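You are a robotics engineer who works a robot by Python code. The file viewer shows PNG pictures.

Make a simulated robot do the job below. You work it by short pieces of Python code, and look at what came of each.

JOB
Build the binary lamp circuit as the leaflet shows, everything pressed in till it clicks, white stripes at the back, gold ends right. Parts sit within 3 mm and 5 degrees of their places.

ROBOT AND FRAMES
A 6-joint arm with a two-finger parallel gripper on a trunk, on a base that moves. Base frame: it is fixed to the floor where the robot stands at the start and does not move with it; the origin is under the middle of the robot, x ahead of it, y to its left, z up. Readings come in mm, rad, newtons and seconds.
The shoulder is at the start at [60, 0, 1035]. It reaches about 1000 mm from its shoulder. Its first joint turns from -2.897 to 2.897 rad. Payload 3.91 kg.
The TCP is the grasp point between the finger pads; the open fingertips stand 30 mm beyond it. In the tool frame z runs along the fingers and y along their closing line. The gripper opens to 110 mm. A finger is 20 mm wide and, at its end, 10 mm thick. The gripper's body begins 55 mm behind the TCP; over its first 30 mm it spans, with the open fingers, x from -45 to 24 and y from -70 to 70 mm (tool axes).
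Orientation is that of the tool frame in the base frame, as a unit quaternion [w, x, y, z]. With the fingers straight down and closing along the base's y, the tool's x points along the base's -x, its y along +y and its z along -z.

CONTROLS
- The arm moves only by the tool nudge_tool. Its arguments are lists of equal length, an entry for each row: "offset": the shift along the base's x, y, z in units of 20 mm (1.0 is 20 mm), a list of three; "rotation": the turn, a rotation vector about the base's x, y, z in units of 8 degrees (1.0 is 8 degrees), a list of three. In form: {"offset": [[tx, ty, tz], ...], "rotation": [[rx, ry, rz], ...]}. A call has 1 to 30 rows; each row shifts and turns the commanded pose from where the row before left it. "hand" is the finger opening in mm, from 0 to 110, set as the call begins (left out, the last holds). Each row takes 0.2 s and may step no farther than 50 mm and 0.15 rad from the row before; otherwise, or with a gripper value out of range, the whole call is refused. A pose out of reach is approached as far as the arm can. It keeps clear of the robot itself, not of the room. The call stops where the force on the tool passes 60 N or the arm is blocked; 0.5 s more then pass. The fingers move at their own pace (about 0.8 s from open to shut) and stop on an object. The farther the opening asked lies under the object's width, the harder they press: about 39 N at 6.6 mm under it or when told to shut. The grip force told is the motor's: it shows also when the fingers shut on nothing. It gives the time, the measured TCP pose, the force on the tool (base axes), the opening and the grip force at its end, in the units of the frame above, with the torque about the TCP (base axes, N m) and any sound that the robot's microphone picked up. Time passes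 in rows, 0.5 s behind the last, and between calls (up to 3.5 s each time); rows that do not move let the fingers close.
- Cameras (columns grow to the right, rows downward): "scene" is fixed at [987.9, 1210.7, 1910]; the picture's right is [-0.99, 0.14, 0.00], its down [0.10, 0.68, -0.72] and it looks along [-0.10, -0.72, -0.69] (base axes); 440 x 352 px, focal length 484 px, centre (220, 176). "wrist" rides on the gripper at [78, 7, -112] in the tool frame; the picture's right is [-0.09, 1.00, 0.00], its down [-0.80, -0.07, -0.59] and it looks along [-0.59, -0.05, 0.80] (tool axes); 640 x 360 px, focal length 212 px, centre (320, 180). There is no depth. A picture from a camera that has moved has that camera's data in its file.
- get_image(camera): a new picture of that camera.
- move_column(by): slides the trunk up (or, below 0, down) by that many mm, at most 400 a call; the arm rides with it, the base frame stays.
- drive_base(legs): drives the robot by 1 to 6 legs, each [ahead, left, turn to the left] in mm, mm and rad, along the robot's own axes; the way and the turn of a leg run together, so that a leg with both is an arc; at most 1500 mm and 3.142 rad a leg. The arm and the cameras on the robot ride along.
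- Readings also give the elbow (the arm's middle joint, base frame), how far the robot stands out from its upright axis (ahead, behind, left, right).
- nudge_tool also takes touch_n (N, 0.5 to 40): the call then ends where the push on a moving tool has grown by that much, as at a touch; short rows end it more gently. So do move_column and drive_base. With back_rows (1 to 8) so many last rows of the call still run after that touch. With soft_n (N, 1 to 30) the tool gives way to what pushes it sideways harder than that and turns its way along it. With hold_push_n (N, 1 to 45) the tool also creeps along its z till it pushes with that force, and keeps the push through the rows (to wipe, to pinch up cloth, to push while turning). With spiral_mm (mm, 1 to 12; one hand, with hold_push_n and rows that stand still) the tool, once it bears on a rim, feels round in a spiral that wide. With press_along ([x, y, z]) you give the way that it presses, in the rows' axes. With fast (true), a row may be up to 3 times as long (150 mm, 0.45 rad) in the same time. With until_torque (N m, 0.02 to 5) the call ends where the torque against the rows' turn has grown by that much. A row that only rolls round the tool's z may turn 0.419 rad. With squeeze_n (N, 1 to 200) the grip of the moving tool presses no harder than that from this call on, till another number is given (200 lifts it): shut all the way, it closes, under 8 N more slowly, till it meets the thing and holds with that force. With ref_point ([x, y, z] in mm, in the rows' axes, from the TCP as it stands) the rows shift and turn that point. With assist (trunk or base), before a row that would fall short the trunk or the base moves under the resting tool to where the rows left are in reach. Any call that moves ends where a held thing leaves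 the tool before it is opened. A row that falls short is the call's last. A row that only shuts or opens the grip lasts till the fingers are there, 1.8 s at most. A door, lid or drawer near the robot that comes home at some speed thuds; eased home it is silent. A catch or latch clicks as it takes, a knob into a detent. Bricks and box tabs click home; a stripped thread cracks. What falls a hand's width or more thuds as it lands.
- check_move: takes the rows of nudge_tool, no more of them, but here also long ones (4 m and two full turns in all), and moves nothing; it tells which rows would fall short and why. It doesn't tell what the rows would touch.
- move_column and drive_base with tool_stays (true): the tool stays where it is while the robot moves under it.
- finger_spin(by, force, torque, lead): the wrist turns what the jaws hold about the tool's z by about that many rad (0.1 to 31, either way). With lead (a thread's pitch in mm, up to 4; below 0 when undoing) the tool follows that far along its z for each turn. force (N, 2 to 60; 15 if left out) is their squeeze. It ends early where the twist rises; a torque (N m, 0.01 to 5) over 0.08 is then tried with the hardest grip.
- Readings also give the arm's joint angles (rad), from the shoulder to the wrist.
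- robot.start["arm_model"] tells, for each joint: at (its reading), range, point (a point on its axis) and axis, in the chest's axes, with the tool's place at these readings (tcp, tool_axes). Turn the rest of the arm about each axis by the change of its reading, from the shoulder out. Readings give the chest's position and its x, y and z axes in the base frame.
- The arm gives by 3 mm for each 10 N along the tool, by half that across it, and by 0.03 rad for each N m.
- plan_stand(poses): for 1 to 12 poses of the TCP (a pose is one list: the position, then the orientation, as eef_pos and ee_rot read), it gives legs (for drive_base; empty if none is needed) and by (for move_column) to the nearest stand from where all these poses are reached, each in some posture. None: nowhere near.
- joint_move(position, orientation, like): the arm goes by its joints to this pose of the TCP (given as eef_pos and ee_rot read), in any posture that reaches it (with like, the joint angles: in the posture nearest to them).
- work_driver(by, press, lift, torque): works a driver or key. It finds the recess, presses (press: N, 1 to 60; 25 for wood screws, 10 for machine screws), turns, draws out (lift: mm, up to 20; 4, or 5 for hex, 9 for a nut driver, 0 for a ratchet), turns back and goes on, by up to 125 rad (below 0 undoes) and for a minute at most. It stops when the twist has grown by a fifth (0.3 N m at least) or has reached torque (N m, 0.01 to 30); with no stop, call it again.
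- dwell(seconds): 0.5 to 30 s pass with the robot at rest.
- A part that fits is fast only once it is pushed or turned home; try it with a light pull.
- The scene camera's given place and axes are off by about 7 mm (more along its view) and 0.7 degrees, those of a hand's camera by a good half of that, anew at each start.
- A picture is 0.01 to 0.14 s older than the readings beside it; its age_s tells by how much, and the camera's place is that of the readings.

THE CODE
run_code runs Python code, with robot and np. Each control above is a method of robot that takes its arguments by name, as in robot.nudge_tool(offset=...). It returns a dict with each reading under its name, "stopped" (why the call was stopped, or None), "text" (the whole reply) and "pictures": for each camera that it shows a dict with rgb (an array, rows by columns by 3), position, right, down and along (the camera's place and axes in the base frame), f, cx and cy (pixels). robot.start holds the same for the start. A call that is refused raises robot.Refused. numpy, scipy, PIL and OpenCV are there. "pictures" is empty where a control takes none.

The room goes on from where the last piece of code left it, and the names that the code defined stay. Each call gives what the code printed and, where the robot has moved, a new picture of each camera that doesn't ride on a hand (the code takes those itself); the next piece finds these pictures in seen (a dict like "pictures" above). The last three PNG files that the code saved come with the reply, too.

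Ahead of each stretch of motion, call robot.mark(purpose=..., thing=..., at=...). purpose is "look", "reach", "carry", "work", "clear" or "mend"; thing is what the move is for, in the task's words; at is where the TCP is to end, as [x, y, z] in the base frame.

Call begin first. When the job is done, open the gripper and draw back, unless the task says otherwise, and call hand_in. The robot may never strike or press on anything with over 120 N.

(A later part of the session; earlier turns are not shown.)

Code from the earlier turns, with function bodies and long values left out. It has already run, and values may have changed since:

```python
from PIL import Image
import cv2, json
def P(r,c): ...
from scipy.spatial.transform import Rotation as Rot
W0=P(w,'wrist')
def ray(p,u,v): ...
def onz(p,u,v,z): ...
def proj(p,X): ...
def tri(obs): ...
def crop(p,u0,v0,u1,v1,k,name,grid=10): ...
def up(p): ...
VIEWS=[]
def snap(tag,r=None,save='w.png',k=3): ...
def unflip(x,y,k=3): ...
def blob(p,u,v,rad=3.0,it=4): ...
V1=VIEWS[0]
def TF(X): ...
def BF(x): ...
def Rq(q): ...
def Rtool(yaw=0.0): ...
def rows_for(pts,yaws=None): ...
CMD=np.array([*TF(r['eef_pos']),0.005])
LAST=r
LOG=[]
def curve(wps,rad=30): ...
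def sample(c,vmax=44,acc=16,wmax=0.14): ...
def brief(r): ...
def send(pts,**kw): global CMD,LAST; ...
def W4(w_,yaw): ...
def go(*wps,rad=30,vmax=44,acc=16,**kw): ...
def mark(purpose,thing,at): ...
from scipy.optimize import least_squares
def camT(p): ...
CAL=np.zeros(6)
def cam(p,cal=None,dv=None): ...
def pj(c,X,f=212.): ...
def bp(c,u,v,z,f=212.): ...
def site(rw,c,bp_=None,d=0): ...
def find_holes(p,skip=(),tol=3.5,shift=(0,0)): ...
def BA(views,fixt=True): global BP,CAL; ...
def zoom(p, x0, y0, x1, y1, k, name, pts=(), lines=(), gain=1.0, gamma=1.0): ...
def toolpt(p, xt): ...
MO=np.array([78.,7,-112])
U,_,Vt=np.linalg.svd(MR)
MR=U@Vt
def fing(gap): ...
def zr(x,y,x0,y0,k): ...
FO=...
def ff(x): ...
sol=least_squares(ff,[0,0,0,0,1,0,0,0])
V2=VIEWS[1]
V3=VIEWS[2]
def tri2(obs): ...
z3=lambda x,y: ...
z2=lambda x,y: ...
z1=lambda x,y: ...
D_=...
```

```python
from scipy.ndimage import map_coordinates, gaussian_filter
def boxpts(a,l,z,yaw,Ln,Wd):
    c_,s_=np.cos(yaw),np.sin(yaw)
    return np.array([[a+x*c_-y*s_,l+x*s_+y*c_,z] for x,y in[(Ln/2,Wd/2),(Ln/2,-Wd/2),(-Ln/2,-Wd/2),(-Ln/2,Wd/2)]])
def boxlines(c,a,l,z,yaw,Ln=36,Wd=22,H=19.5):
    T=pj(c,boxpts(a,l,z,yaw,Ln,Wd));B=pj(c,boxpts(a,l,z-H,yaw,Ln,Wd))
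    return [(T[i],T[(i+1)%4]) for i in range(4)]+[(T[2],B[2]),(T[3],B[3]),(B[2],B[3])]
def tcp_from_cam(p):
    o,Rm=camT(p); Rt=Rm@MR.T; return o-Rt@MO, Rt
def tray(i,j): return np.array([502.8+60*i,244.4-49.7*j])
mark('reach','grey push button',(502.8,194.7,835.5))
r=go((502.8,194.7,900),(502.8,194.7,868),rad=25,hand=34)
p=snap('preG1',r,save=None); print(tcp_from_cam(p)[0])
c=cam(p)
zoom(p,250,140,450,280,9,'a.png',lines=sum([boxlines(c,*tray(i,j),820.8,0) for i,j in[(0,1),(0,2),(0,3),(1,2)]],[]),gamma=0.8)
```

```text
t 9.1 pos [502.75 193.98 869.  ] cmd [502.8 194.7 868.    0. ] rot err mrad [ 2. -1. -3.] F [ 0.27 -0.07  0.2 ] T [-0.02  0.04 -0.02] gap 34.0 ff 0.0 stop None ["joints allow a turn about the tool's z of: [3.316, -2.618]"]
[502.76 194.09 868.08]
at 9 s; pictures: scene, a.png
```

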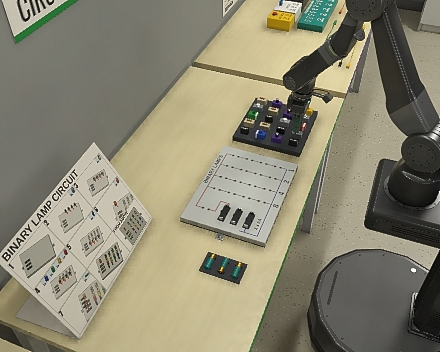

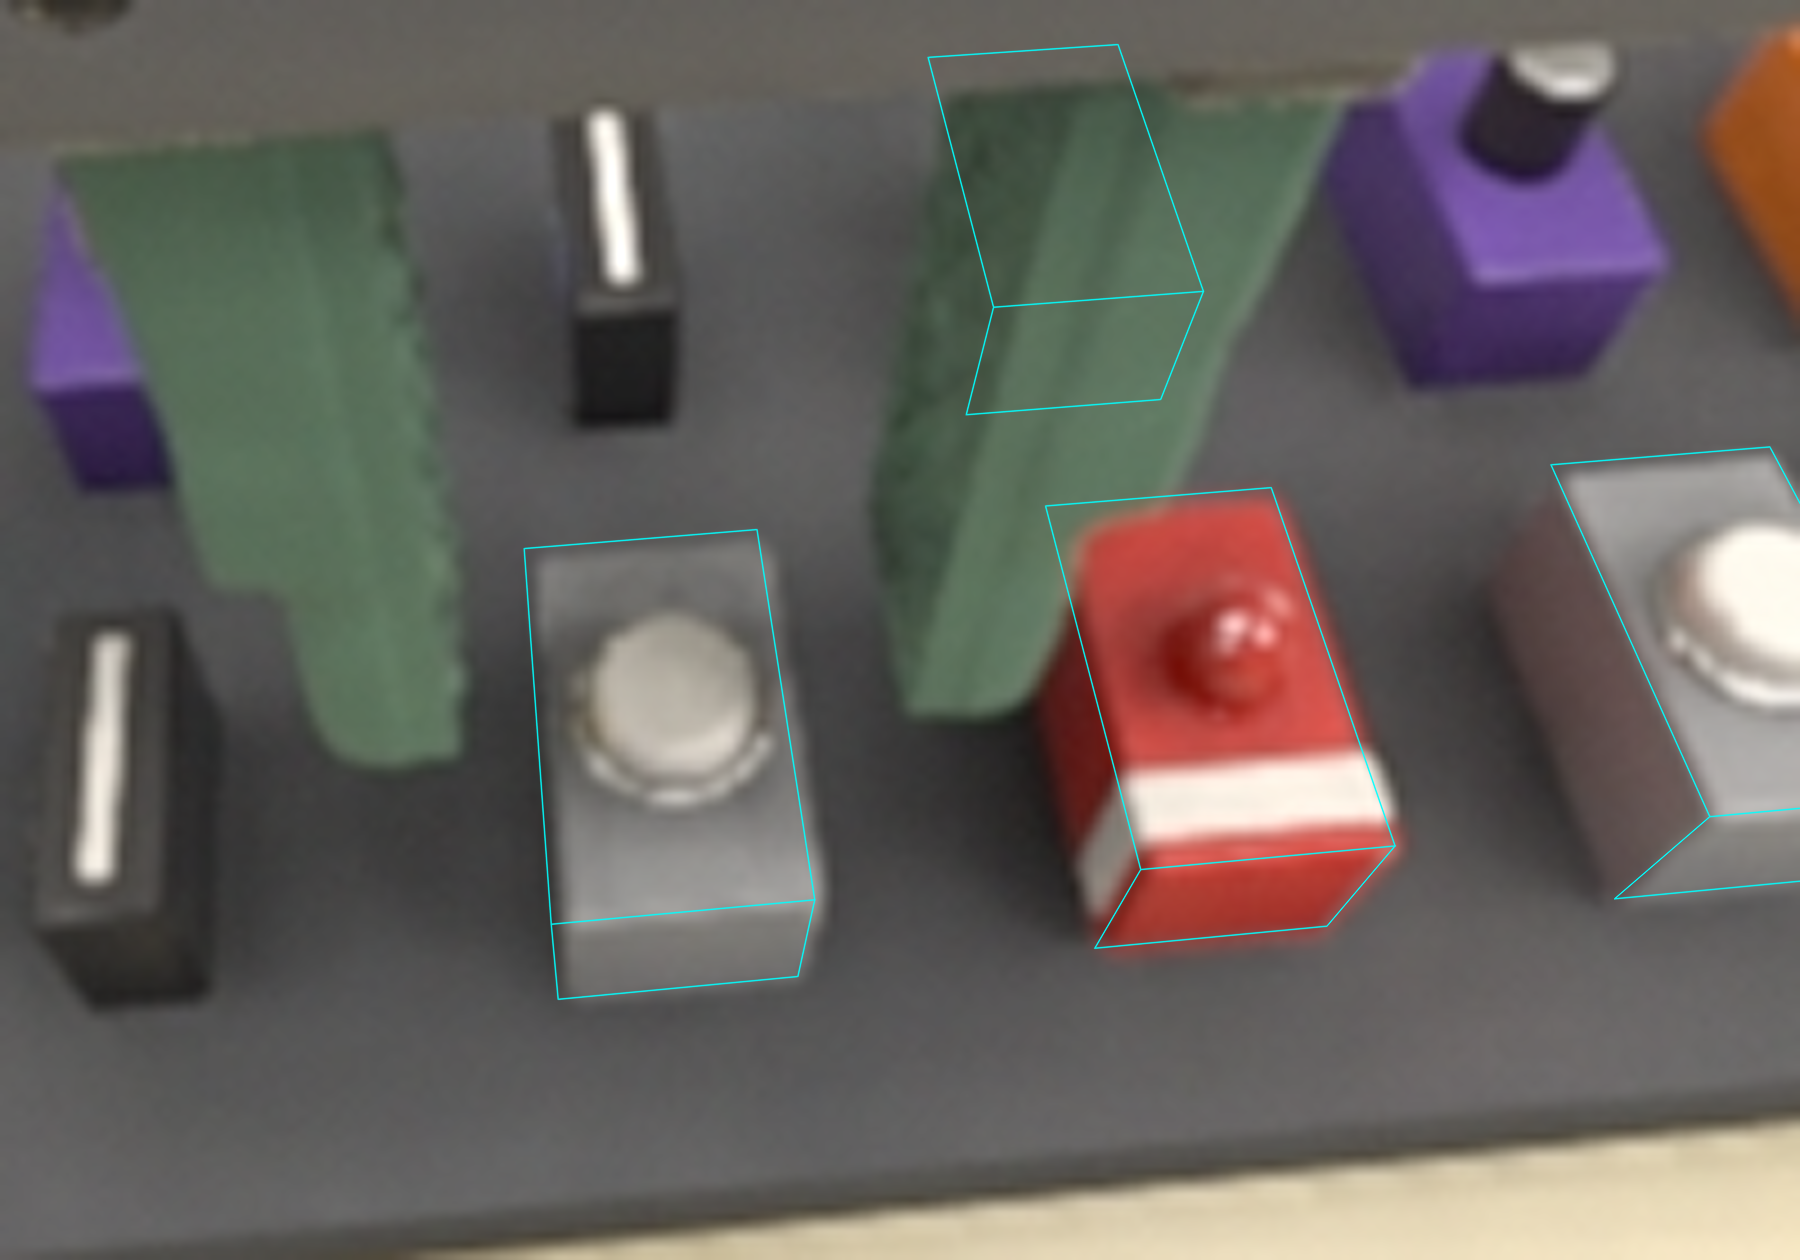

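```python
def edge_obs(p,c,a,l,z,yaw,Ln,Wd,edges=(0,1,2,3),rng=2.5,n=9,H=19.5):
    img=p['rgb'].astype(float); T=boxpts(a,l,z,yaw,Ln,Wd); obs=[]
    for e in edges:
        if e<4: P0,P1=T[e],T[(e+1)%4]
        else: P0,P1=T[2]-[0,0,H],T[3]-[0,0,H]
        q0,q1=pj(c,P0),pj(c,P1); t=(q1-q0)/np.linalg.norm(q1-q0); nn=np.array([-t[1],t[0]])
        for s_ in np.linspace(0.2,0.8,n):
            q=q0+(q1-q0)*s_; ds=np.arange(-rng-0.5,rng+0.51,0.125)
            prof=np.mean([np.stack([map_coordinates(img[...,k],[(q[1]+w_*t[1]+ds*nn[1])-0.5,(q[0]+w_*t[0]+ds*nn[0])-0.5],order=1) for k in range(3)],1) for w_ in(-0.7,0,0.7)],0)
            g=np.linalg.norm(prof[8:]-prof[:-8],axis=1); dd=ds[4:-4]; i=np.argmax(g)
            if i in(0,len(g)-1) or g[i]<4: continue
            w_=np.clip(g-0.6*g[i],0,None)*(np.abs(dd-dd[i])<1.3)
            obs.append((e,q+nn*(w_@dd)/w_.sum(),g[i]))
    return obs
def edge_res(c,obs,a,l,z,yaw,Ln,Wd,H=19.5):
    T=boxpts(a,l,z,yaw,Ln,Wd); Q=pj(c,T); B=pj(c,T-[0,0,H]); out=[]
    for e,q,g in obs:
        q0,q1=(Q[e],Q[(e+1)%4]) if e<4 else (B[2],B[3]); t=(q1-q0)/np.linalg.norm(q1-q0)
        out.append((q-q0)@[-t[1],t[0]])
    return np.array(out)
def fitbox(views,a,l,z=820.8,yaw=0,Ln=36,Wd=22,free=(0,1,3,4,5),edges=(0,1,2,3),rng=2.5,cams=None):
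    x=np.array([a,l,z,yaw,Ln,Wd],float); free=list(free); cams=cams or [cam(v) for v in views]
    for it in range(2):
        O=[edge_obs(v,c,*x,edges=edges,rng=rng if it==0 else 1.5) for v,c in zip(views,cams)]
        def f(y):
            xx=x.copy();xx[free]=y;return np.concatenate([edge_res(c,o,*xx) for c,o in zip(cams,O)])
        sol=least_squares(f,x[free],loss='soft_l1',f_scale=0.3);x[free]=sol.x
    return x,np.sqrt(np.mean(sol.fun**2)),len(sol.fun)
V4=VIEWS[3]; V4['holes']=find_holes(V4); print(len(V4['holes']))
BA(VIEWS)
for i,j in[(0,1),(0,2),(0,3),(0,4),(1,3),(1,4)]:
    for vs in([V2],[V3],[V4]): print(i,j,vs[0]['tag'],*fitbox(vs,*tray(i,j)))
    print('  all',*fitbox([V1,V2,V3,V4],*tray(i,j),free=range(6)))
```

```text
21
cal mrad [ 9.75 -3.69  1.54] sd [1.57 1.84 2.29]
board [668.2  542.69 800.37  -0.    56.82  49.85   9.56  89.67] -1.3789140402193885 sd [1.06 0.77 0.76 0.   0.12 0.12 0.04 0.27] rms 0.3693392527851199
afterdrive [0.47 0.76 0.18] [-0.07  0.1  -0.01]
mid [ 0.02  0.72 -0.14] [ 0.04  0.03 -0.16]
overtray [-1.76 -1.11  0.08] [ 0.06 -0.53 -0.27]
preG1 [ 0.8   0.06 -0.37] [-0.03  0.26  0.65]
0 1 mid [502.54 194.67 820.8   -0.01  36.2   22.88] 0.31748378871349353 34
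0 1 overtray [502.51 194.16 820.8    0.01  35.47  21.66] 0.12401953354495175 35
0 1 preG1 [502.13 194.12 820.8    0.    35.47  22.08] 0.15572034366471682 36
  all [502.65 194.02 820.     0.    35.9   22.18] 0.36097253149330055 141
0 2 mid [503.99 144.72 820.8   -0.    33.5   23.31] 0.31625137197296704 36
0 2 overtray [503.83 144.5  820.8    0.    33.03  21.84] 0.1196341370891573 36
0 2 preG1 [500.65 144.56 820.8    0.01  38.43  21.8 ] 0.3013656705649789 28
  all [504.29 143.99 819.55   0.    33.23  22.03] 0.27879821722546555 138
0 3 mid [502.35  95.47 820.8    0.    36.35  22.84] 0.3792704684213849 32
0 3 overtray [502.26  94.83 820.8    0.    35.74  22.22] 0.2669126986632015 36
0 3 preG1 [502.03  95.15 820.8    0.    35.54  21.85] 0.2934730301944523 35
  all [502.76  93.85 819.19   0.    36.19  22.33] 0.3447858229192795 135
0 4 mid [500.6   46.96 820.8    0.02  35.38  21.05] 0.45165289917320284 32
0 4 overtray [502.07  45.77 820.8   -0.    36.1   20.84] 0.26951359358904553 33
0 4 preG1 [501.96  46.19 820.8    0.    35.65  20.77] 0.2686333367494806 34
  all [502.62  44.39 819.07   0.    36.18  21.06] 0.4515860946778073 127
1 3 mid [562.16  95.54 820.8    0.    35.84  22.2 ] 0.1290176867974336 35
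1 3 overtray [561.85  94.79 820.8    0.03  36.1   21.75] 0.23594806095383225 34
1 3 preG1 [560.15  94.97 820.8    0.    33.62  21.43] 0.09030242623986703 27
  all [562.88  93.58 818.98   0.01  36.27  21.99] 0.2566028745632926 132
1 4 mid [561.74  47.44 820.8    0.04  37.27  20.1 ] 0.36512603133456323 31
1 4 overtray [561.77  45.54 820.8   -0.01  36.65  21.37] 0.08503305565288362 36
1 4 preG1 [552.14  46.03 820.8    0.    17.92  21.04] 0.08371328332512351 27
  all [562.85  44.09 818.9    0.    36.95  21.36] 0.35212375853124606 121
at 9 s; pictures: none, as the robot has not moved
```

```python
def tray(i,j): return np.array([502.7+60.05*i,244.0-50.0*j])
ZT=819.4; ZG=834.5
def still(n=1,**kw):
    global LAST
    r=robot.nudge_tool(offset=[[0,0,0]]*n,rotation=[[0,0,0]]*n,**kw); LAST=r; LOG.append(r); brief(r); return r
r=go((502.7,194.4,ZG),acc=12)
p0=snap('atG1',r,save=None); print(tcp_from_cam(p0)[0])
r=still(1,hand=0)
p=snap('gripG1',r,save=None); print(tcp_from_cam(p)[0])
ims=[zoom(q,270,140,400,260,7,None,lines=boxlines(cam(q),*tray(0,1),ZT,0),gamma=0.8) for q in(p0,p)]
Image.fromarray(np.hstack(ims)).save('a.png')
print(fitbox([p0],*tray(0,1),ZT),fitbox([p],*tray(0,1),ZT))
```

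```text
t 10.3 pos [503.25 192.31 835.5 ] cmd [502.7 194.4 834.5   0. ] rot err mrad [ 2. -1. -3.] F [-0.11 -2.02 -0.3 ] T [ 0.01 -0.   -0.01] gap 34.0 ff 0.1 stop None ["joints allow a turn about the tool's z of: [3.316, -2.618]"]
[503.61 191.56 835.19]
t 11.0 pos [504.32 192.46 833.8 ] cmd [502.7 194.4 834.5   0. ] rot err mrad [ 4.  1. -3.] F [ 0.47 -0.42 -0.1 ] T [-0.02 -0.    0.  ] gap 20.8 ff 38.9 stop None ['mean force: [-0.14, 0.03, 0.1]', "joints allow a turn about the tool's z of: [3.316, -2.618]"]
[503.5  191.99 833.18]
(array([502.36, 192.54, 819.4 ,  -0.  ,  35.29,  22.32]), np.float64(0.3987300384668219), 33) (array([501.87, 193.77, 819.4 ,   0.01,  35.04,  19.05]), np.float64(0.35217105061758136), 24)
at 11 s; pictures: scene, a.png
```

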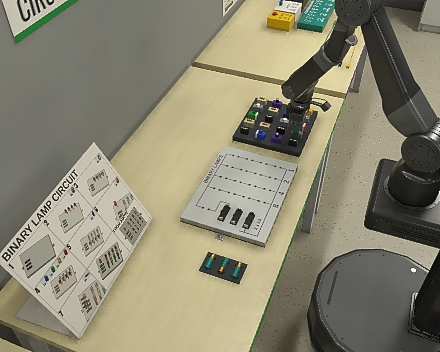

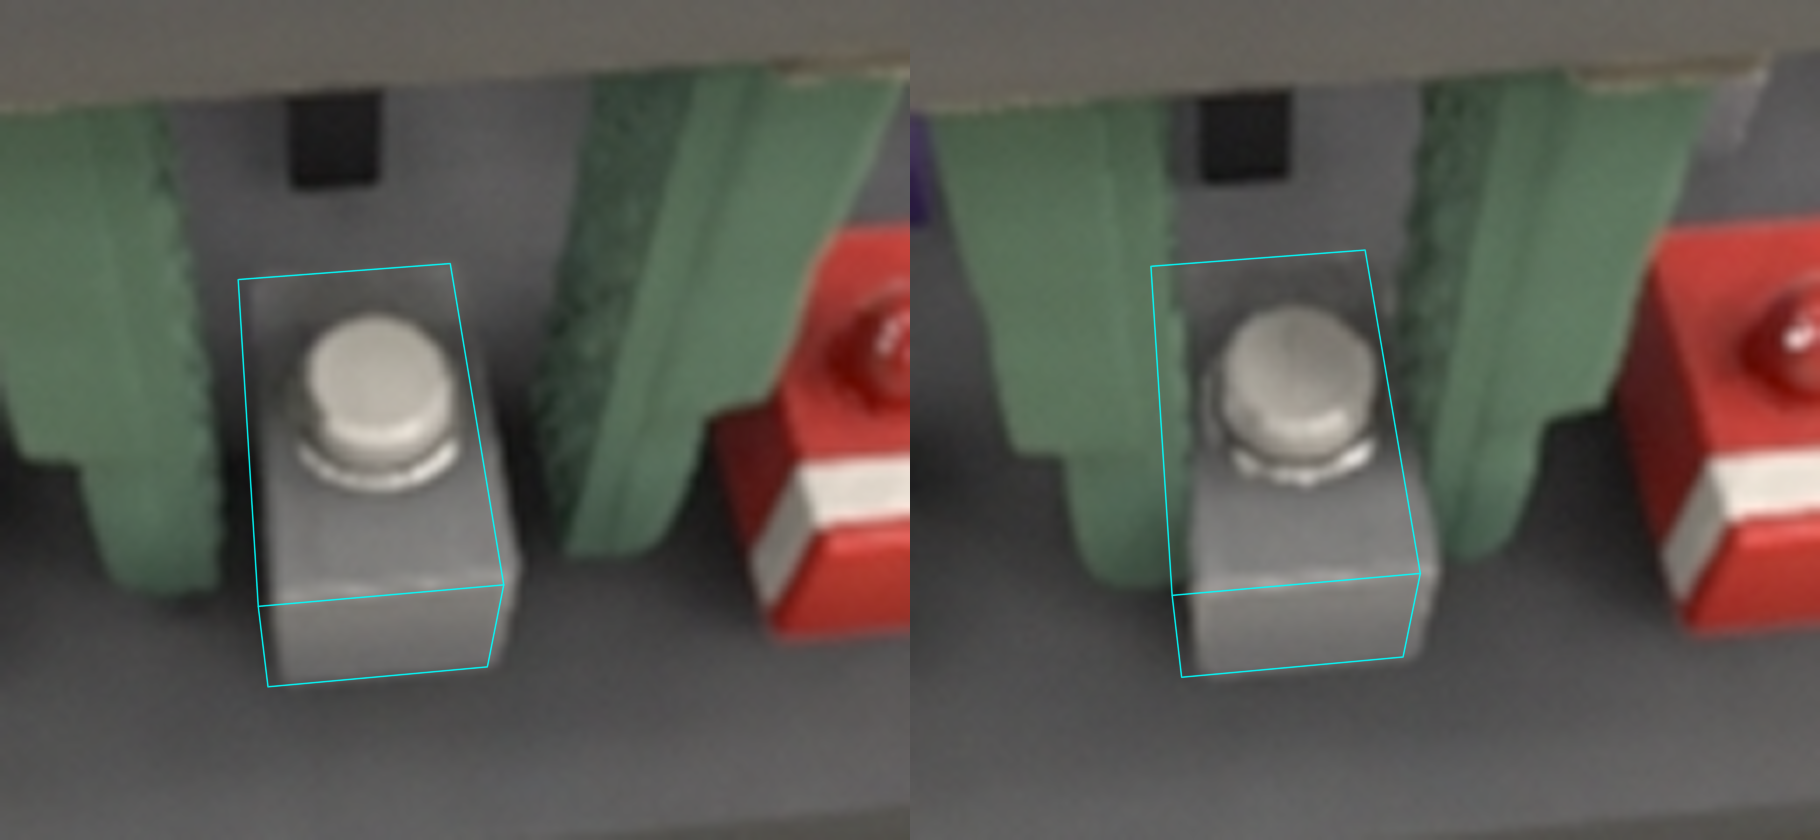

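```python
cm={'mid':(503,430,1010),'overtray':(501,235,925),'preG1':(502.8,194.7,868),'atG1':(502.7,194.4,834.5),'gripG1':(502.7,194.4,834.5)}
for v in VIEWS:
    if v['tag'] in cm: v['cmd']=np.array([*cm[v['tag']],0])
def RtT(yaw): 
    c_,s_=np.cos(yaw),np.sin(yaw); return np.array([[-c_,-s_,0],[-s_,c_,0],[0,0,-1.]])
def mount(cal=None):
    cal=CAL if cal is None else cal
    return MO+MR@cal[3:6], MR@Rot.from_rotvec(cal[:3]).as_matrix()
def cam_of_tool(pos,Rt,cal=None):
    o,Rm=mount(cal); return pos+Rt@o, Rt@Rm
def tool_of_cam(c):
    o,Rm=mount(); Rt=c[1]@Rm.T; return c[0]-Rt@o,Rt
def pnp(p,holes=None,sr=0.01,st=5):
    holes=p['holes'] if holes is None else holes
    X=np.array([site(h[0],h[1],d=h[2]) for h,_,_ in holes]); uv=np.array([[a_,b_] for _,a_,b_ in holes])
    f=lambda dv: np.r_[((pj(cam(p,None,dv),X)-uv)/0.2).ravel(),dv[:3]/sr,dv[3:]/st]
    sol=least_squares(f,np.zeros(6),loss='soft_l1',x_scale='jac'); p['dv']=sol.x
    return sol.x,np.sqrt(np.mean(sol.fun**2))*0.2,np.sqrt(np.diag(np.linalg.inv(sol.jac.T@sol.jac)))
for v in VIEWS:
    if 'holes' not in v: v['holes']=find_holes(v,tol=5)
    dv,rms,sd=pnp(v); t_,Rt=tool_of_cam(cam(v)); tr_,Rr=tcp_from_cam(v)
    print(v['tag'],len(v['holes']),'rms %.2f'%rms,'vis',t_,Rot.from_matrix(Rt@RtT(0).T).as_rotvec()*1000,'| read',tr_,Rot.from_matrix(Rr@RtT(0).T).as_rotvec()*1000,'| cmd',v.get('cmd'),'sd',sd[3:])
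```

```text
afterdrive 32 rms 0.06 vis [ 499.19  612.17 1135.91] [-1.7   1.77  5.  ] | read [ 499.15  611.81 1135.97] [-1.7   0.48  4.97] | cmd None sd [1.58 1.36 1.03]
mid 26 rms 0.05 vis [ 502.01  429.96 1010.25] [-2.75  3.75  6.12] | read [ 501.94  429.95 1010.43] [-2.84  2.49  6.26] | cmd [ 503  430 1010    0] sd [0.78 0.75 0.59]
overtray 30 rms 0.06 vis [502.42 232.45 923.46] [-1.71  3.74 -2.1 ] | read [502.25 233.17 923.71] [-0.09  5.06 -2.2 ] | cmd [501 235 925   0] sd [0.38 0.22 0.39]
preG1 21 rms 0.09 vis [502.66 194.35 868.93] [ 2.38 -2.35 -1.76] | read [502.76 194.09 868.08] [ 2.15 -2.43 -1.41] | cmd [502.8 194.7 868.    0. ] sd [0.34 0.28 0.47]
atG1 16 rms 0.09 vis [503.85 192.95 834.66] [ 2.15 -2.98 -1.96] | read [503.61 191.56 835.19] [ 2.91 -1.41 -0.52] | cmd [502.7 194.4 834.5   0. ] sd [0.32 0.32 0.5 ]
gripG1 14 rms 0.08 vis [503.63 192.81 834.05] [ 3.27 -1.28 -1.37] | read [503.5  191.99 833.18] [ 3.29  1.29 -1.54] | cmd [502.7 194.4 834.5   0. ] sd [0.33 0.41 0.59]
at 11 s; pictures: none, as the robot has not moved
```

```python
print(fitbox([V4],*tray(0,1),ZT)[0],fitbox([p0],*tray(0,1),ZT)[0])
def locate(p,skip=(),verbose=True):
    p['dv']=np.zeros(6)
    p['holes']=find_holes(p,skip=skip,tol=6)
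    if len(p['holes'])>=5:
        pnp(p); p['holes']=find_holes(p,skip=skip,tol=1.0)
    if len(p['holes'])>=5: dv,rms,sd=pnp(p,sr=0.002,st=1.0)
    else: p['dv']=np.zeros(6);rms=-1
    t_,Rt=tool_of_cam(cam(p)); p['tcp']=t_;p['Rt']=Rt;p['cmd']=CMD.copy()
    if verbose: print(p['tag'],'n',len(p['holes']),'rms %.2f'%rms,'vis',t_,(Rot.from_matrix(Rt@RtT(CMD[3]).T).as_rotvec()*1000).round(0),'read',tcp_from_cam(p)[0],'cmd',CMD)
    return t_,Rt
S_=site(0,0); print(S_)
mark('carry','grey push button',(S_[0],S_[1],835))
r=go((502.7,194.4,892),(S_[0]+0.9,S_[1],892),(S_[0]+0.9,S_[1],857),rad=[32,30])
p=snap('hovG1',r,save=None); t_,Rt=locate(p)
c=cam(p)
zoom(p,220,140,440,280,8,'a.png',pts=[(u_,v_) for _,u_,v_ in p['holes']],lines=boxlines(c,t_[0]-0.9,t_[1],t_[2]-14.7,0),gamma=0.8)
```

```text
[502.84 193.93 819.4    0.    35.84  22.32] [502.32 193.95 819.4   -0.    35.16  22.23]
[668.2  542.69 800.37]
t 14.3 pos [671.35 541.28 856.5 ] cmd [669.1  542.69 857.     0.  ] rot err mrad [-2.  1. -3.] F [-0.6   0.23  0.3 ] T [ 0.01 -0.02 -0.01] gap 20.8 ff 38.6 stop None ["joints allow a turn about the tool's z of: [2.618, -3.316]"]
hovG1 n 17 rms 0.18 vis [669.11 541.87 856.94] [-2.  1. -0.] read [668.91 541.34 857.79] cmd [669.1  542.69 857.     0.  ]
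at 14 s; pictures: scene, a.png
```

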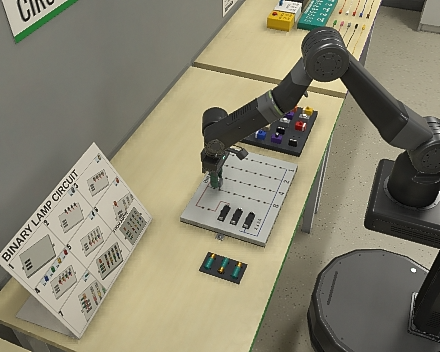

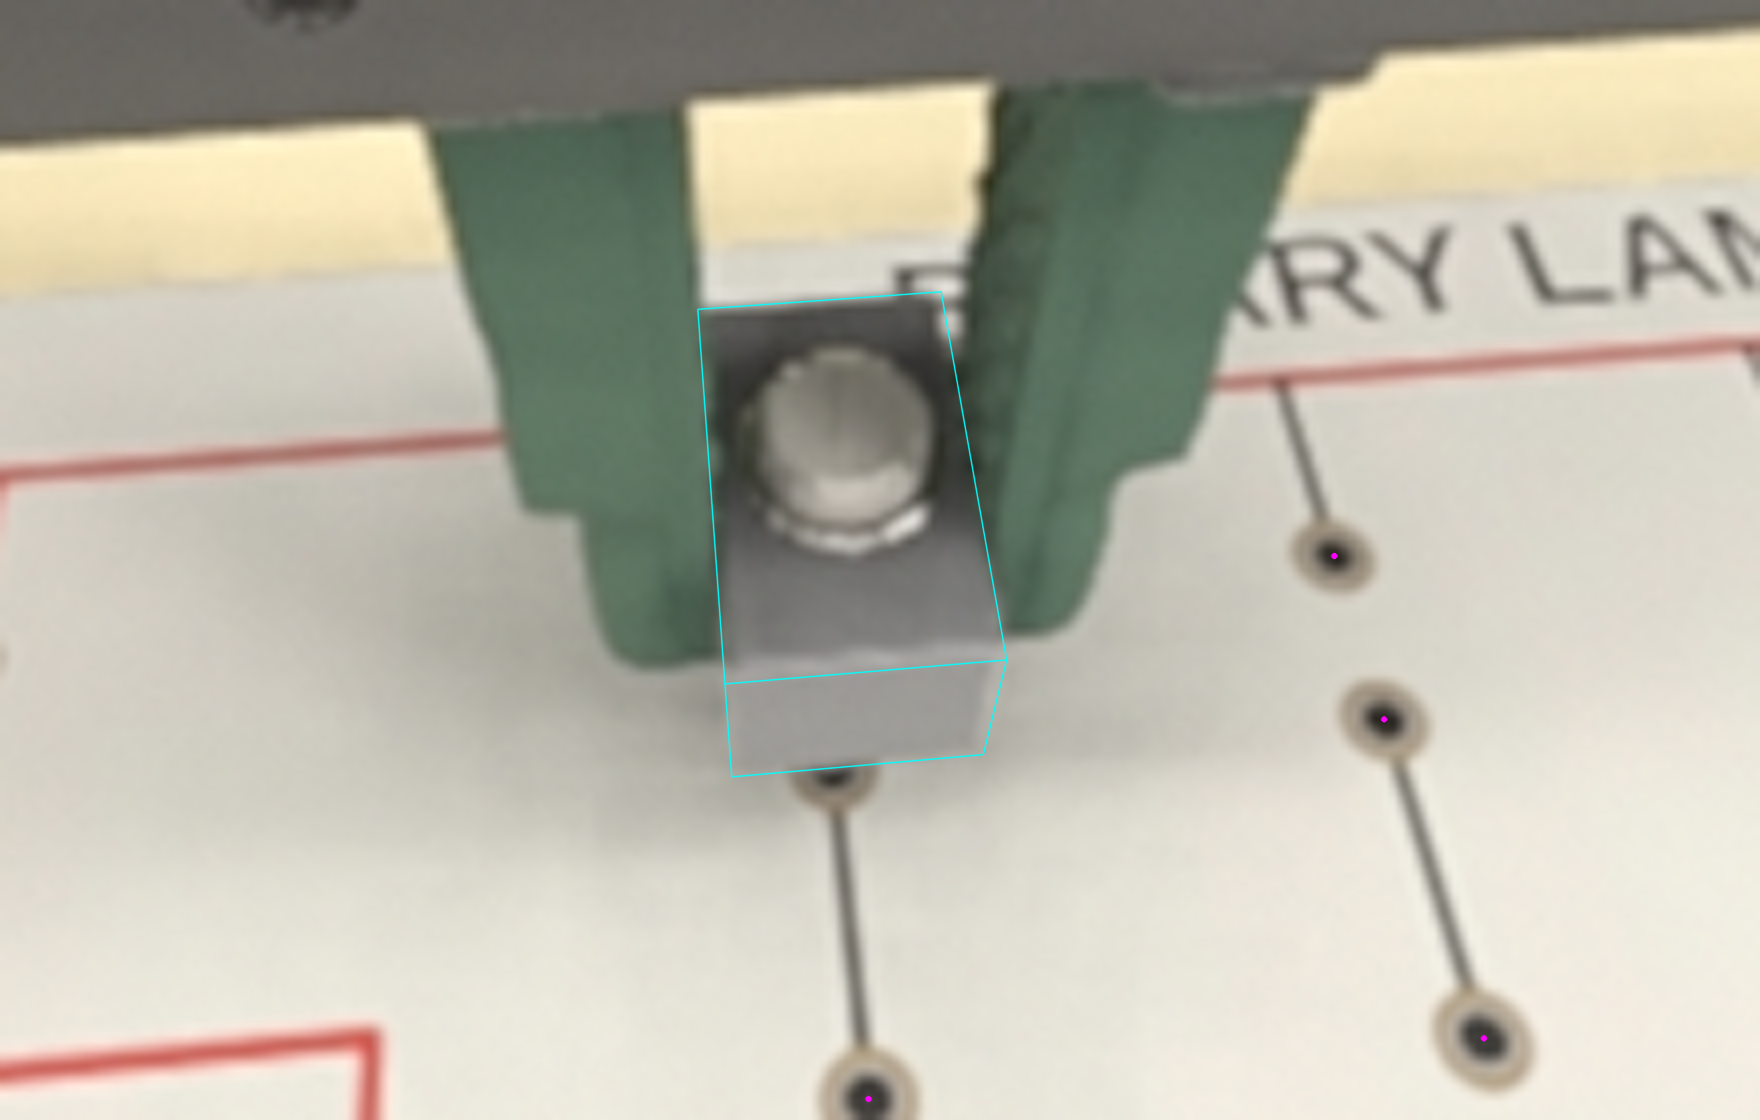

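```python
BA(VIEWS)
t_,Rt=locate(p); S_=site(0,0); print(S_)
tgt=np.array([CMD[0]+(S_[0]+0.9-t_[0]),CMD[1]+(S_[1]-t_[1])]); print(tgt)
mark('work','grey push button',(*tgt,835))
z0=CMD[2]
pts=[CMD.copy(),[*tgt,z0-4,0]]+[[*tgt,z,0] for z in np.arange(z0-7,831,-3.0)]
r=send(pts,touch_n=5); print(r['text'])
p=snap('touchG1',r,save=None); t_,Rt=locate(p,skip=[(0,0)])
zoom(p,220,140,440,280,8,'a.png',pts=[(u_,v_) for _,u_,v_ in p['holes']],lines=boxlines(cam(p),S_[0],S_[1],S_[2]+19.5,0),gamma=0.8)
```

```text
cal mrad [ 8.96 -3.84  2.  ] sd [1.07 1.2  1.51]
board [668.36 542.29 800.43  -0.    56.86  49.87   9.52  89.75] -1.7095103242969858 sd [0.56 0.45 0.46 0.   0.07 0.08 0.02 0.21] rms 0.4738852776221295
afterdrive [-0.13  1.21  0.21] [-0.11  0.05  0.07]
mid [-0.49  1.14 -0.09] [-0.05 -0.18 -0.02]
overtray [-1.6  -0.39  0.3 ] [ 0.05 -1.02 -0.21]
preG1 [ 0.76  0.57 -0.26] [-0.09 -0.13  0.67]
atG1 [-0.94 -0.04 -0.74] [ 0.1   0.77 -0.24]
gripG1 [ 0.93 -1.31  0.41] [-0.03  0.28  0.59]
hovG1 [ 1.25 -0.62 -0.15] [ 0.14  0.04 -0.73]
hovG1 n 17 rms 0.14 vis [669.11 541.51 857.08] [-2.  1. -0.] read [668.91 541.34 857.79] cmd [669.1  542.69 857.     0.  ]
[668.36 542.29 800.43]
[669.25 543.47]
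t 16.5 pos [670.06 541.92 836.2 ] cmd [669.25 543.47 832.     0.  ] rot err mrad [-2.  1. -3.] F [ 0.13 -2.23 -1.2 ] T [-0.01 -0.09  0.  ] gap 20.8 ff 39.4 stop stopped in row 8: the force on the tool changed by as much as was asked; the commanded pose now lies on the row's line, as far along as the tool got ["joints allow a turn about the tool's z of: [2.618, -3.316]", 'heard: snap', "stopped in row 8: the force on the tool changed by as much as was asked; the commanded pose now lies on the row's line, as far along as the tool got"]
clock: 16.5
eef_pos: [850.9, 136.5, 836.2]
ee_rot: [-0.001, 0.259, 0.966, -0.001]
contact_force: [-1.0, -2.0, -1.2]
ft_torque: [-0.05, -0.07, 0.0]
finger_gap: 20.8
finger_force: 39.4
joint angles: [-0.386, 1.011, 0.0, 1.232, -0.005, 0.899, 0.394]
elbow: [610.2, 235.9, 1307.1]
joints allow a turn about the tool's z of: [2.618, -3.316]
trunk travel left (down, up): [-450.0, 90.0]
robot x, y, heading: [225.0, 310.0, -0.516]
stands out: [679.0, 280.0, 280.0, 280.0]
chest position: [225.0, 308.7, 1035.5]
chest axes: [[0.8693, -0.4943, -0.0018], [0.4943, 0.8693, -0.0007], [0.0019, -0.0003, 1.0]]
heard: snap
stopped in row 8: the force on the tool changed by as much as was asked; the commanded pose now lies on the row's line, as far along as the tool got
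touchG1 n 17 rms 0.14 vis [668.71 542.35 836.21] [-3. -0. -0.] read [669.45 542.44 836.44] cmd [669.25 543.47 832.     0.  ]
at 16 s; pictures: scene, a.png
```

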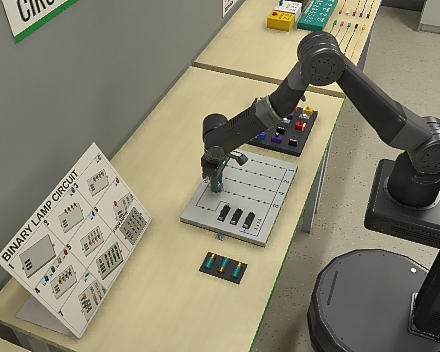

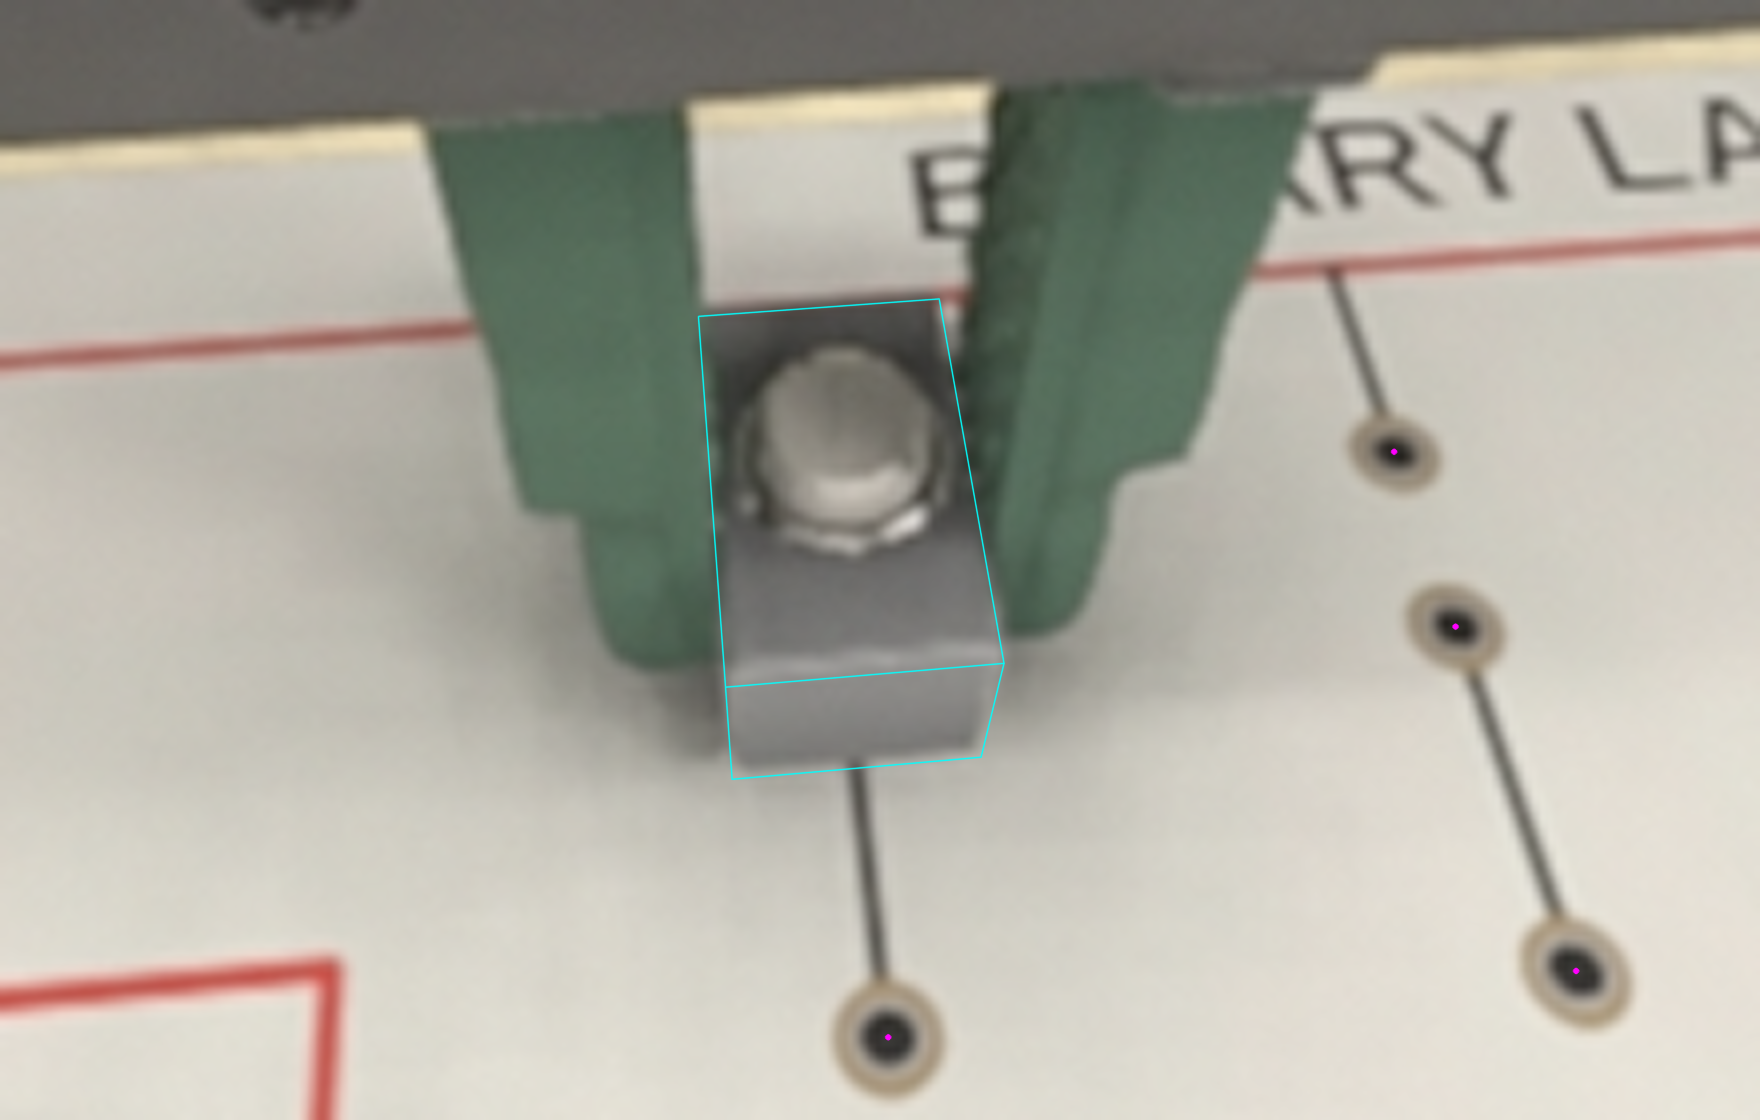

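```python
CMD[2]=836.2
def dz(d,n=2,hold=2,**kw):
    z0=CMD[2]; pts=[CMD.copy()]+[[CMD[0],CMD[1],z0+d*min(i+1,n)/n,CMD[3]] for i in range(n+hold)]
    return send(pts,**kw)
r=dz(-4.5,3,2)
p=snap('pressG1',r,save=None); t_,Rt=locate(p,skip=[(0,0)])
i1=zoom(p,270,150,390,260,8,None,lines=boxlines(cam(p),S_[0],S_[1],S_[2]+19.5,0),gamma=0.8)
r=dz(+5.0,3,2)
p=snap('pullG1',r,save=None); t_,Rt=locate(p,skip=[(0,0)])
i2=zoom(p,270,150,390,260,8,None,lines=boxlines(cam(p),S_[0],S_[1],S_[2]+19.5,0),gamma=0.8)
Image.fromarray(np.hstack([i1,i2])).save('a.png')
```

```text
t 17.5 pos [670.06 541.92 836.2 ] cmd [669.25 543.47 831.7    0.  ] rot err mrad [-2.  1. -3.] F [-0.87 -3.5   8.5 ] T [-0.09  0.04  0.  ] gap 20.8 ff 38.7 stop None ['mean force: [-2.43, -2.42, 8.39]', "joints allow a turn about the tool's z of: [2.618, -3.316]"]
pressG1 n 17 rms 0.14 vis [668.7  542.37 836.2 ] [-3. -1. -0.] read [669.43 542.5  836.47] cmd [669.25 543.47 831.7    0.  ]
t 18.6 pos [670.06 541.92 836.2 ] cmd [669.25 543.47 836.7    0.  ] rot err mrad [-2.  1. -3.] F [-0.42 -1.28 -0.7 ] T [ 0.   -0.02  0.01] gap 20.8 ff 39.4 stop None ['mean force: [-0.98, -1.36, -0.71]', "joints allow a turn about the tool's z of: [2.618, -3.316]"]
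pullG1 n 17 rms 0.14 vis [668.72 542.34 836.2 ] [-3. -0. -0.] read [669.44 542.47 836.43] cmd [669.25 543.47 836.7    0.  ]
at 19 s; pictures: scene, a.png
```

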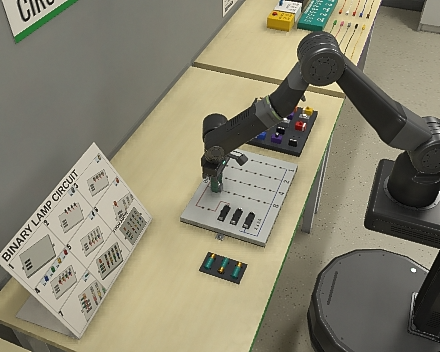

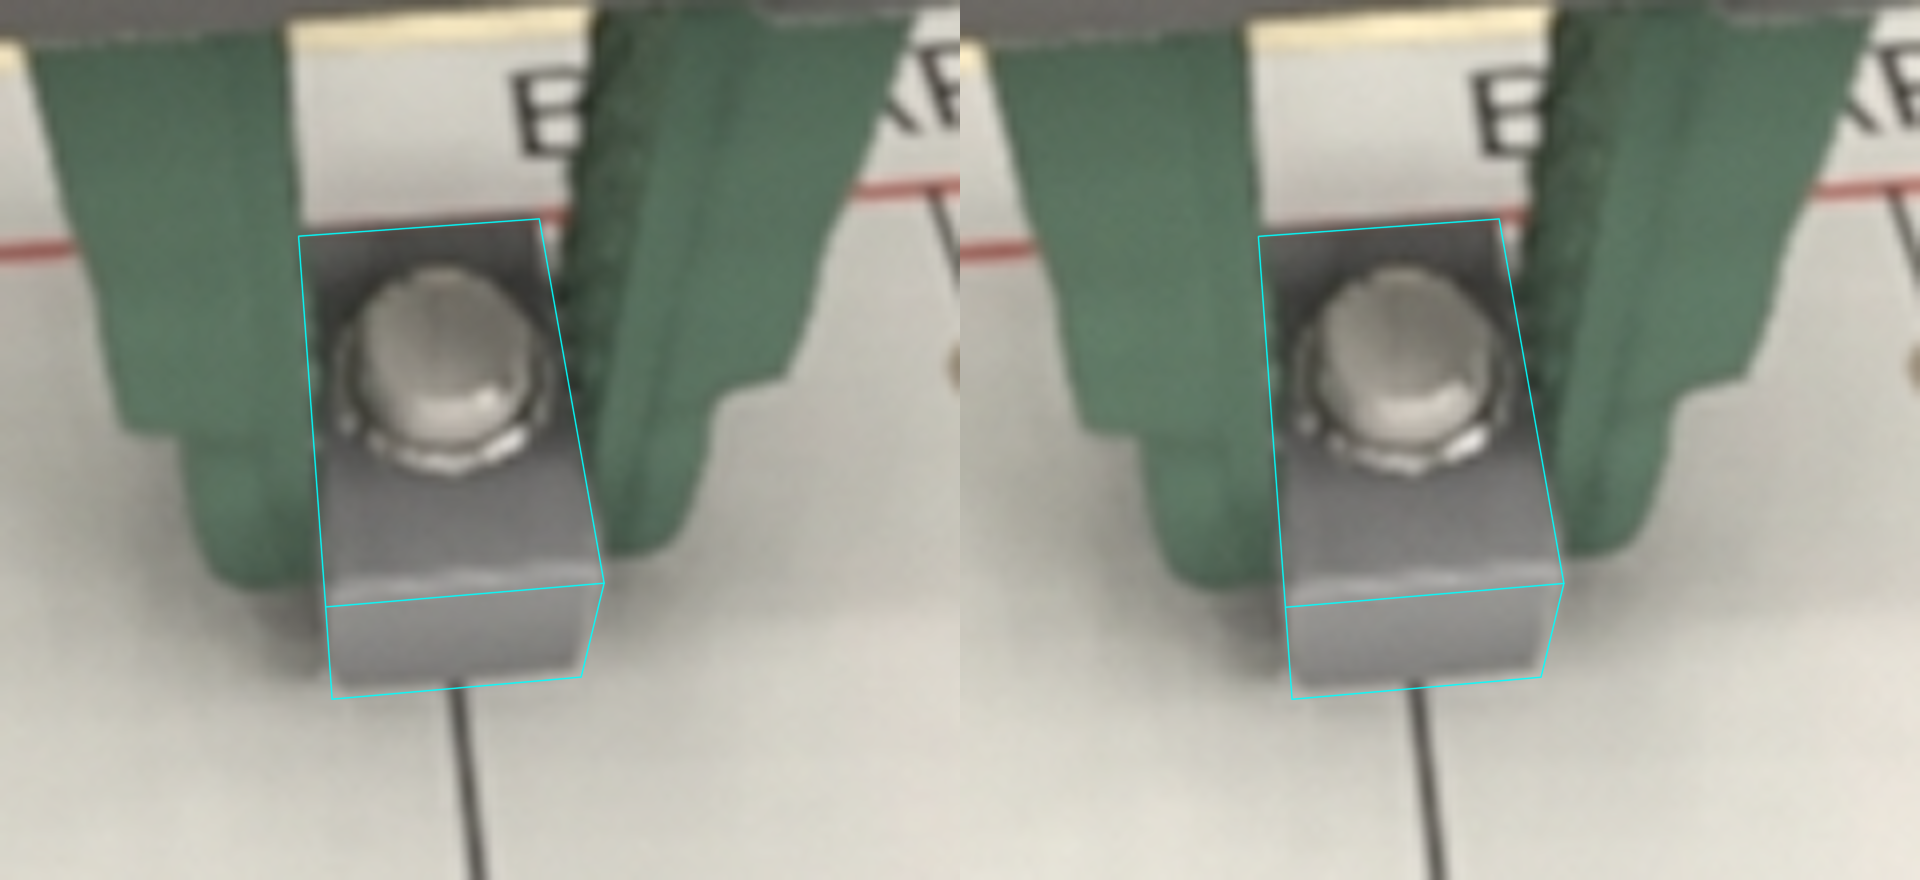

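```python
r=dz(+2.0,1,2)
p=snap('pull2G1',r,save=None); t_,Rt=locate(p,skip=[(0,0)])
```

```text
t 19.3 pos [670.06 541.92 836.2 ] cmd [669.25 543.47 838.7    0.  ] rot err mrad [-2.  1. -3.] F [ 0.21 -1.38 -6.8 ] T [-0.02 -0.12  0.02] gap 20.8 ff 38.8 stop None ['mean force: [-0.19, -1.37, -5.82]', "joints allow a turn about the tool's z of: [2.618, -3.316]"]
pull2G1 n 17 rms 0.14 vis [668.72 542.33 836.21] [-3. -0. -0.] read [669.47 542.39 836.42] cmd [669.25 543.47 838.7    0.  ]
at 19 s; pictures: scene
```

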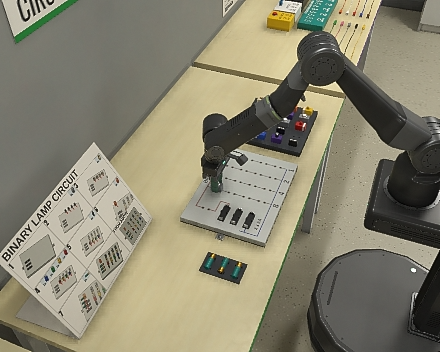

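```python
def arch(p0,p1,h,v0=30,v1=30,lat=80):
    """up from p0 (straight for v0), over at height h, down to p1 (straight for v1); yaw turns on the way"""
    p0=np.array(p0,float);p1=np.array(p1,float); d=p1[:2]-p0[:2]; Dn=np.linalg.norm(d); e=d/max(Dn,1e-6); lt=min(lat,Dn/2)
    a0=np.r_[p0[:2],min(p0[2]+v0,h)];a1=np.r_[p0[:2],h];a2=np.r_[p0[:2]+e*lt,h]
    b0=np.r_[p1[:2]-e*lt,h];b1=np.r_[p1[:2],h];b2=np.r_[p1[:2],min(p1[2]+v1,h)]
    T=np.linspace(0,1,40)[:,None]; bz=lambda q0,q1,q2:(1-T)**2*q0+2*T*(1-T)*q1+T*T*q2; ln=lambda q0,q1:q0+(q1-q0)*T
    c=np.vstack([ln(p0[:3],a0),bz(a0,a1,a2),ln(a2,b0),bz(b0,b1,b2),ln(b2,p1[:3])])
    keep=np.r_[True,np.linalg.norm(np.diff(c,axis=0),axis=1)>1e-6]; c=c[keep]
    fr=np.clip((c[:,:2]-p0[:2])@e/max(Dn,1e-6),0,1)
    return np.c_[c,p0[3]+(p1[3]-p0[3])*fr]
def timed(c,vmax=46,acc=14,dec=9,alat=11,wmax=0.142):
    d=np.diff(c,axis=0); ds=np.maximum(np.linalg.norm(d[:,:3],axis=1),np.abs(d[:,3])*vmax/wmax)+1e-9
    s_=np.r_[0,np.cumsum(ds)]; n=max(int(s_[-1]/1.0),20); ss=np.linspace(0,s_[-1],n); h=ss[1]
    q=np.stack([np.interp(ss,s_,c[:,j]) for j in range(4)],1)
    from scipy.ndimage import gaussian_filter1d
    k=np.linalg.norm(gaussian_filter1d(np.gradient(np.gradient(q[:,:3],h,axis=0),h,axis=0),2,axis=0),axis=1)
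    v=np.minimum(vmax,np.sqrt(alat/np.maximum(k,1e-9))); v[0]=2;v[-1]=1.5
    for i in range(1,n): v[i]=min(v[i],np.sqrt(v[i-1]**2+2*acc*h))
    for i in range(n-2,-1,-1): v[i]=min(v[i],np.sqrt(v[i+1]**2+2*dec*h))
    t=np.r_[0,np.cumsum(h/((v[1:]+v[:-1])/2))]; N=int(np.ceil(t[-1]))
    tt=np.linspace(0,t[-1],N+1)
    return np.stack([np.interp(tt,t,q[:,j]) for j in range(4)],1)
def hop(to,h=892,v0=26,v1=28,lat=80,**kw):
    return send(timed(arch(CMD,W4(to,CMD[3]),h,v0,v1,lat)),**kw)
OCC=[(0,0)]
def release(name,gap=36):
    mark('clear',name,(CMD[0],CMD[1],CMD[2]+45)); return still(1,hand=gap)
def reach(name,i,j,yaw=0,dims=(36,22),gap=None,show='a.png'):
    xy=tray(i,j); mark('reach',name,(*xy,ZG))
    r=hop((xy[0],xy[1],ZG,yaw),h=888,v0=24,v1=30,**({} if gap is None else dict(hand=gap)))
    return look_grasp(name,i,j,dims,show)
def look_grasp(name,i,j,dims,show='a.png'):
    global PG
    xy=tray(i,j)
    p=snap('at '+name,LAST,save=None); t_,Rt=locate(p,skip=OCC); PG=p
    x,rms,n=fitbox([p],*xy,ZT,0,*dims,free=(0,1),rng=4)
    p['part']=x; print(' part',x[:2],'rms %.2f'%rms,n,'part-tcp',x[:3]-t_)
    p['im']=zoom(p,260,140,410,260,6,show,lines=boxlines(cam(p),*x[:4],*dims),gamma=0.8)
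    return p
print(timed(arch(CMD,[*tray(1,2),ZG,0],888,24,30)))
release('grey push button')
p=reach('grey push button',1,2)
```

```text
[[669.25 543.47 838.7    0.  ]
 [669.25 543.47 847.7    0.  ]
 [669.2  543.3  864.94   0.  ]
 [667.19 535.77 876.14   0.  ]
 [661.31 513.7  884.36   0.  ]
 [651.46 476.76 887.87   0.  ]
 [639.62 432.33 888.     0.  ]
 [627.77 387.89 888.     0.  ]
 [615.92 343.45 888.     0.  ]
 [604.07 299.   888.     0.  ]
 [592.23 254.56 888.     0.  ]
 [581.24 213.35 887.93   0.  ]
 [572.57 180.83 885.74   0.  ]
 [566.38 157.62 880.08   0.  ]
 [563.17 145.58 870.71   0.  ]
 [562.75 144.   855.5    0.  ]
 [562.75 144.   840.5    0.  ]
 [562.75 144.   834.5    0.  ]]
t 20.9 pos [670.12 542.42 836.4 ] cmd [669.25 543.47 838.7    0.  ] rot err mrad [-2.  1. -3.] F [0.78 0.45 1.  ] T [-0.    0.01  0.  ] gap 35.7 ff 0.1 stop None ['mean force: [-0.36, -0.64, -0.18]', "joints allow a turn about the tool's z of: [2.618, -3.316]"]
t 25.3 pos [561.42 144.18 836.3 ] cmd [562.75 144.   834.5    0.  ] rot err mrad [-2.  1. -3.] F [-0.27  0.07  0.  ] T [-0.01 -0.   -0.02] gap 35.7 ff 0.1 stop None ["joints allow a turn about the tool's z of: [3.316, -2.618]"]
at grey push button n 7 rms 0.06 vis [562.01 144.67 835.59] [-1.  1. -1.] read [561.9  144.65 835.23] cmd [562.75 144.   834.5    0.  ]
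 part [562.61 143.81] rms 0.36 34 part-tcp [  0.6   -0.86 -16.19]
at 25 s; pictures: scene, a.png
```

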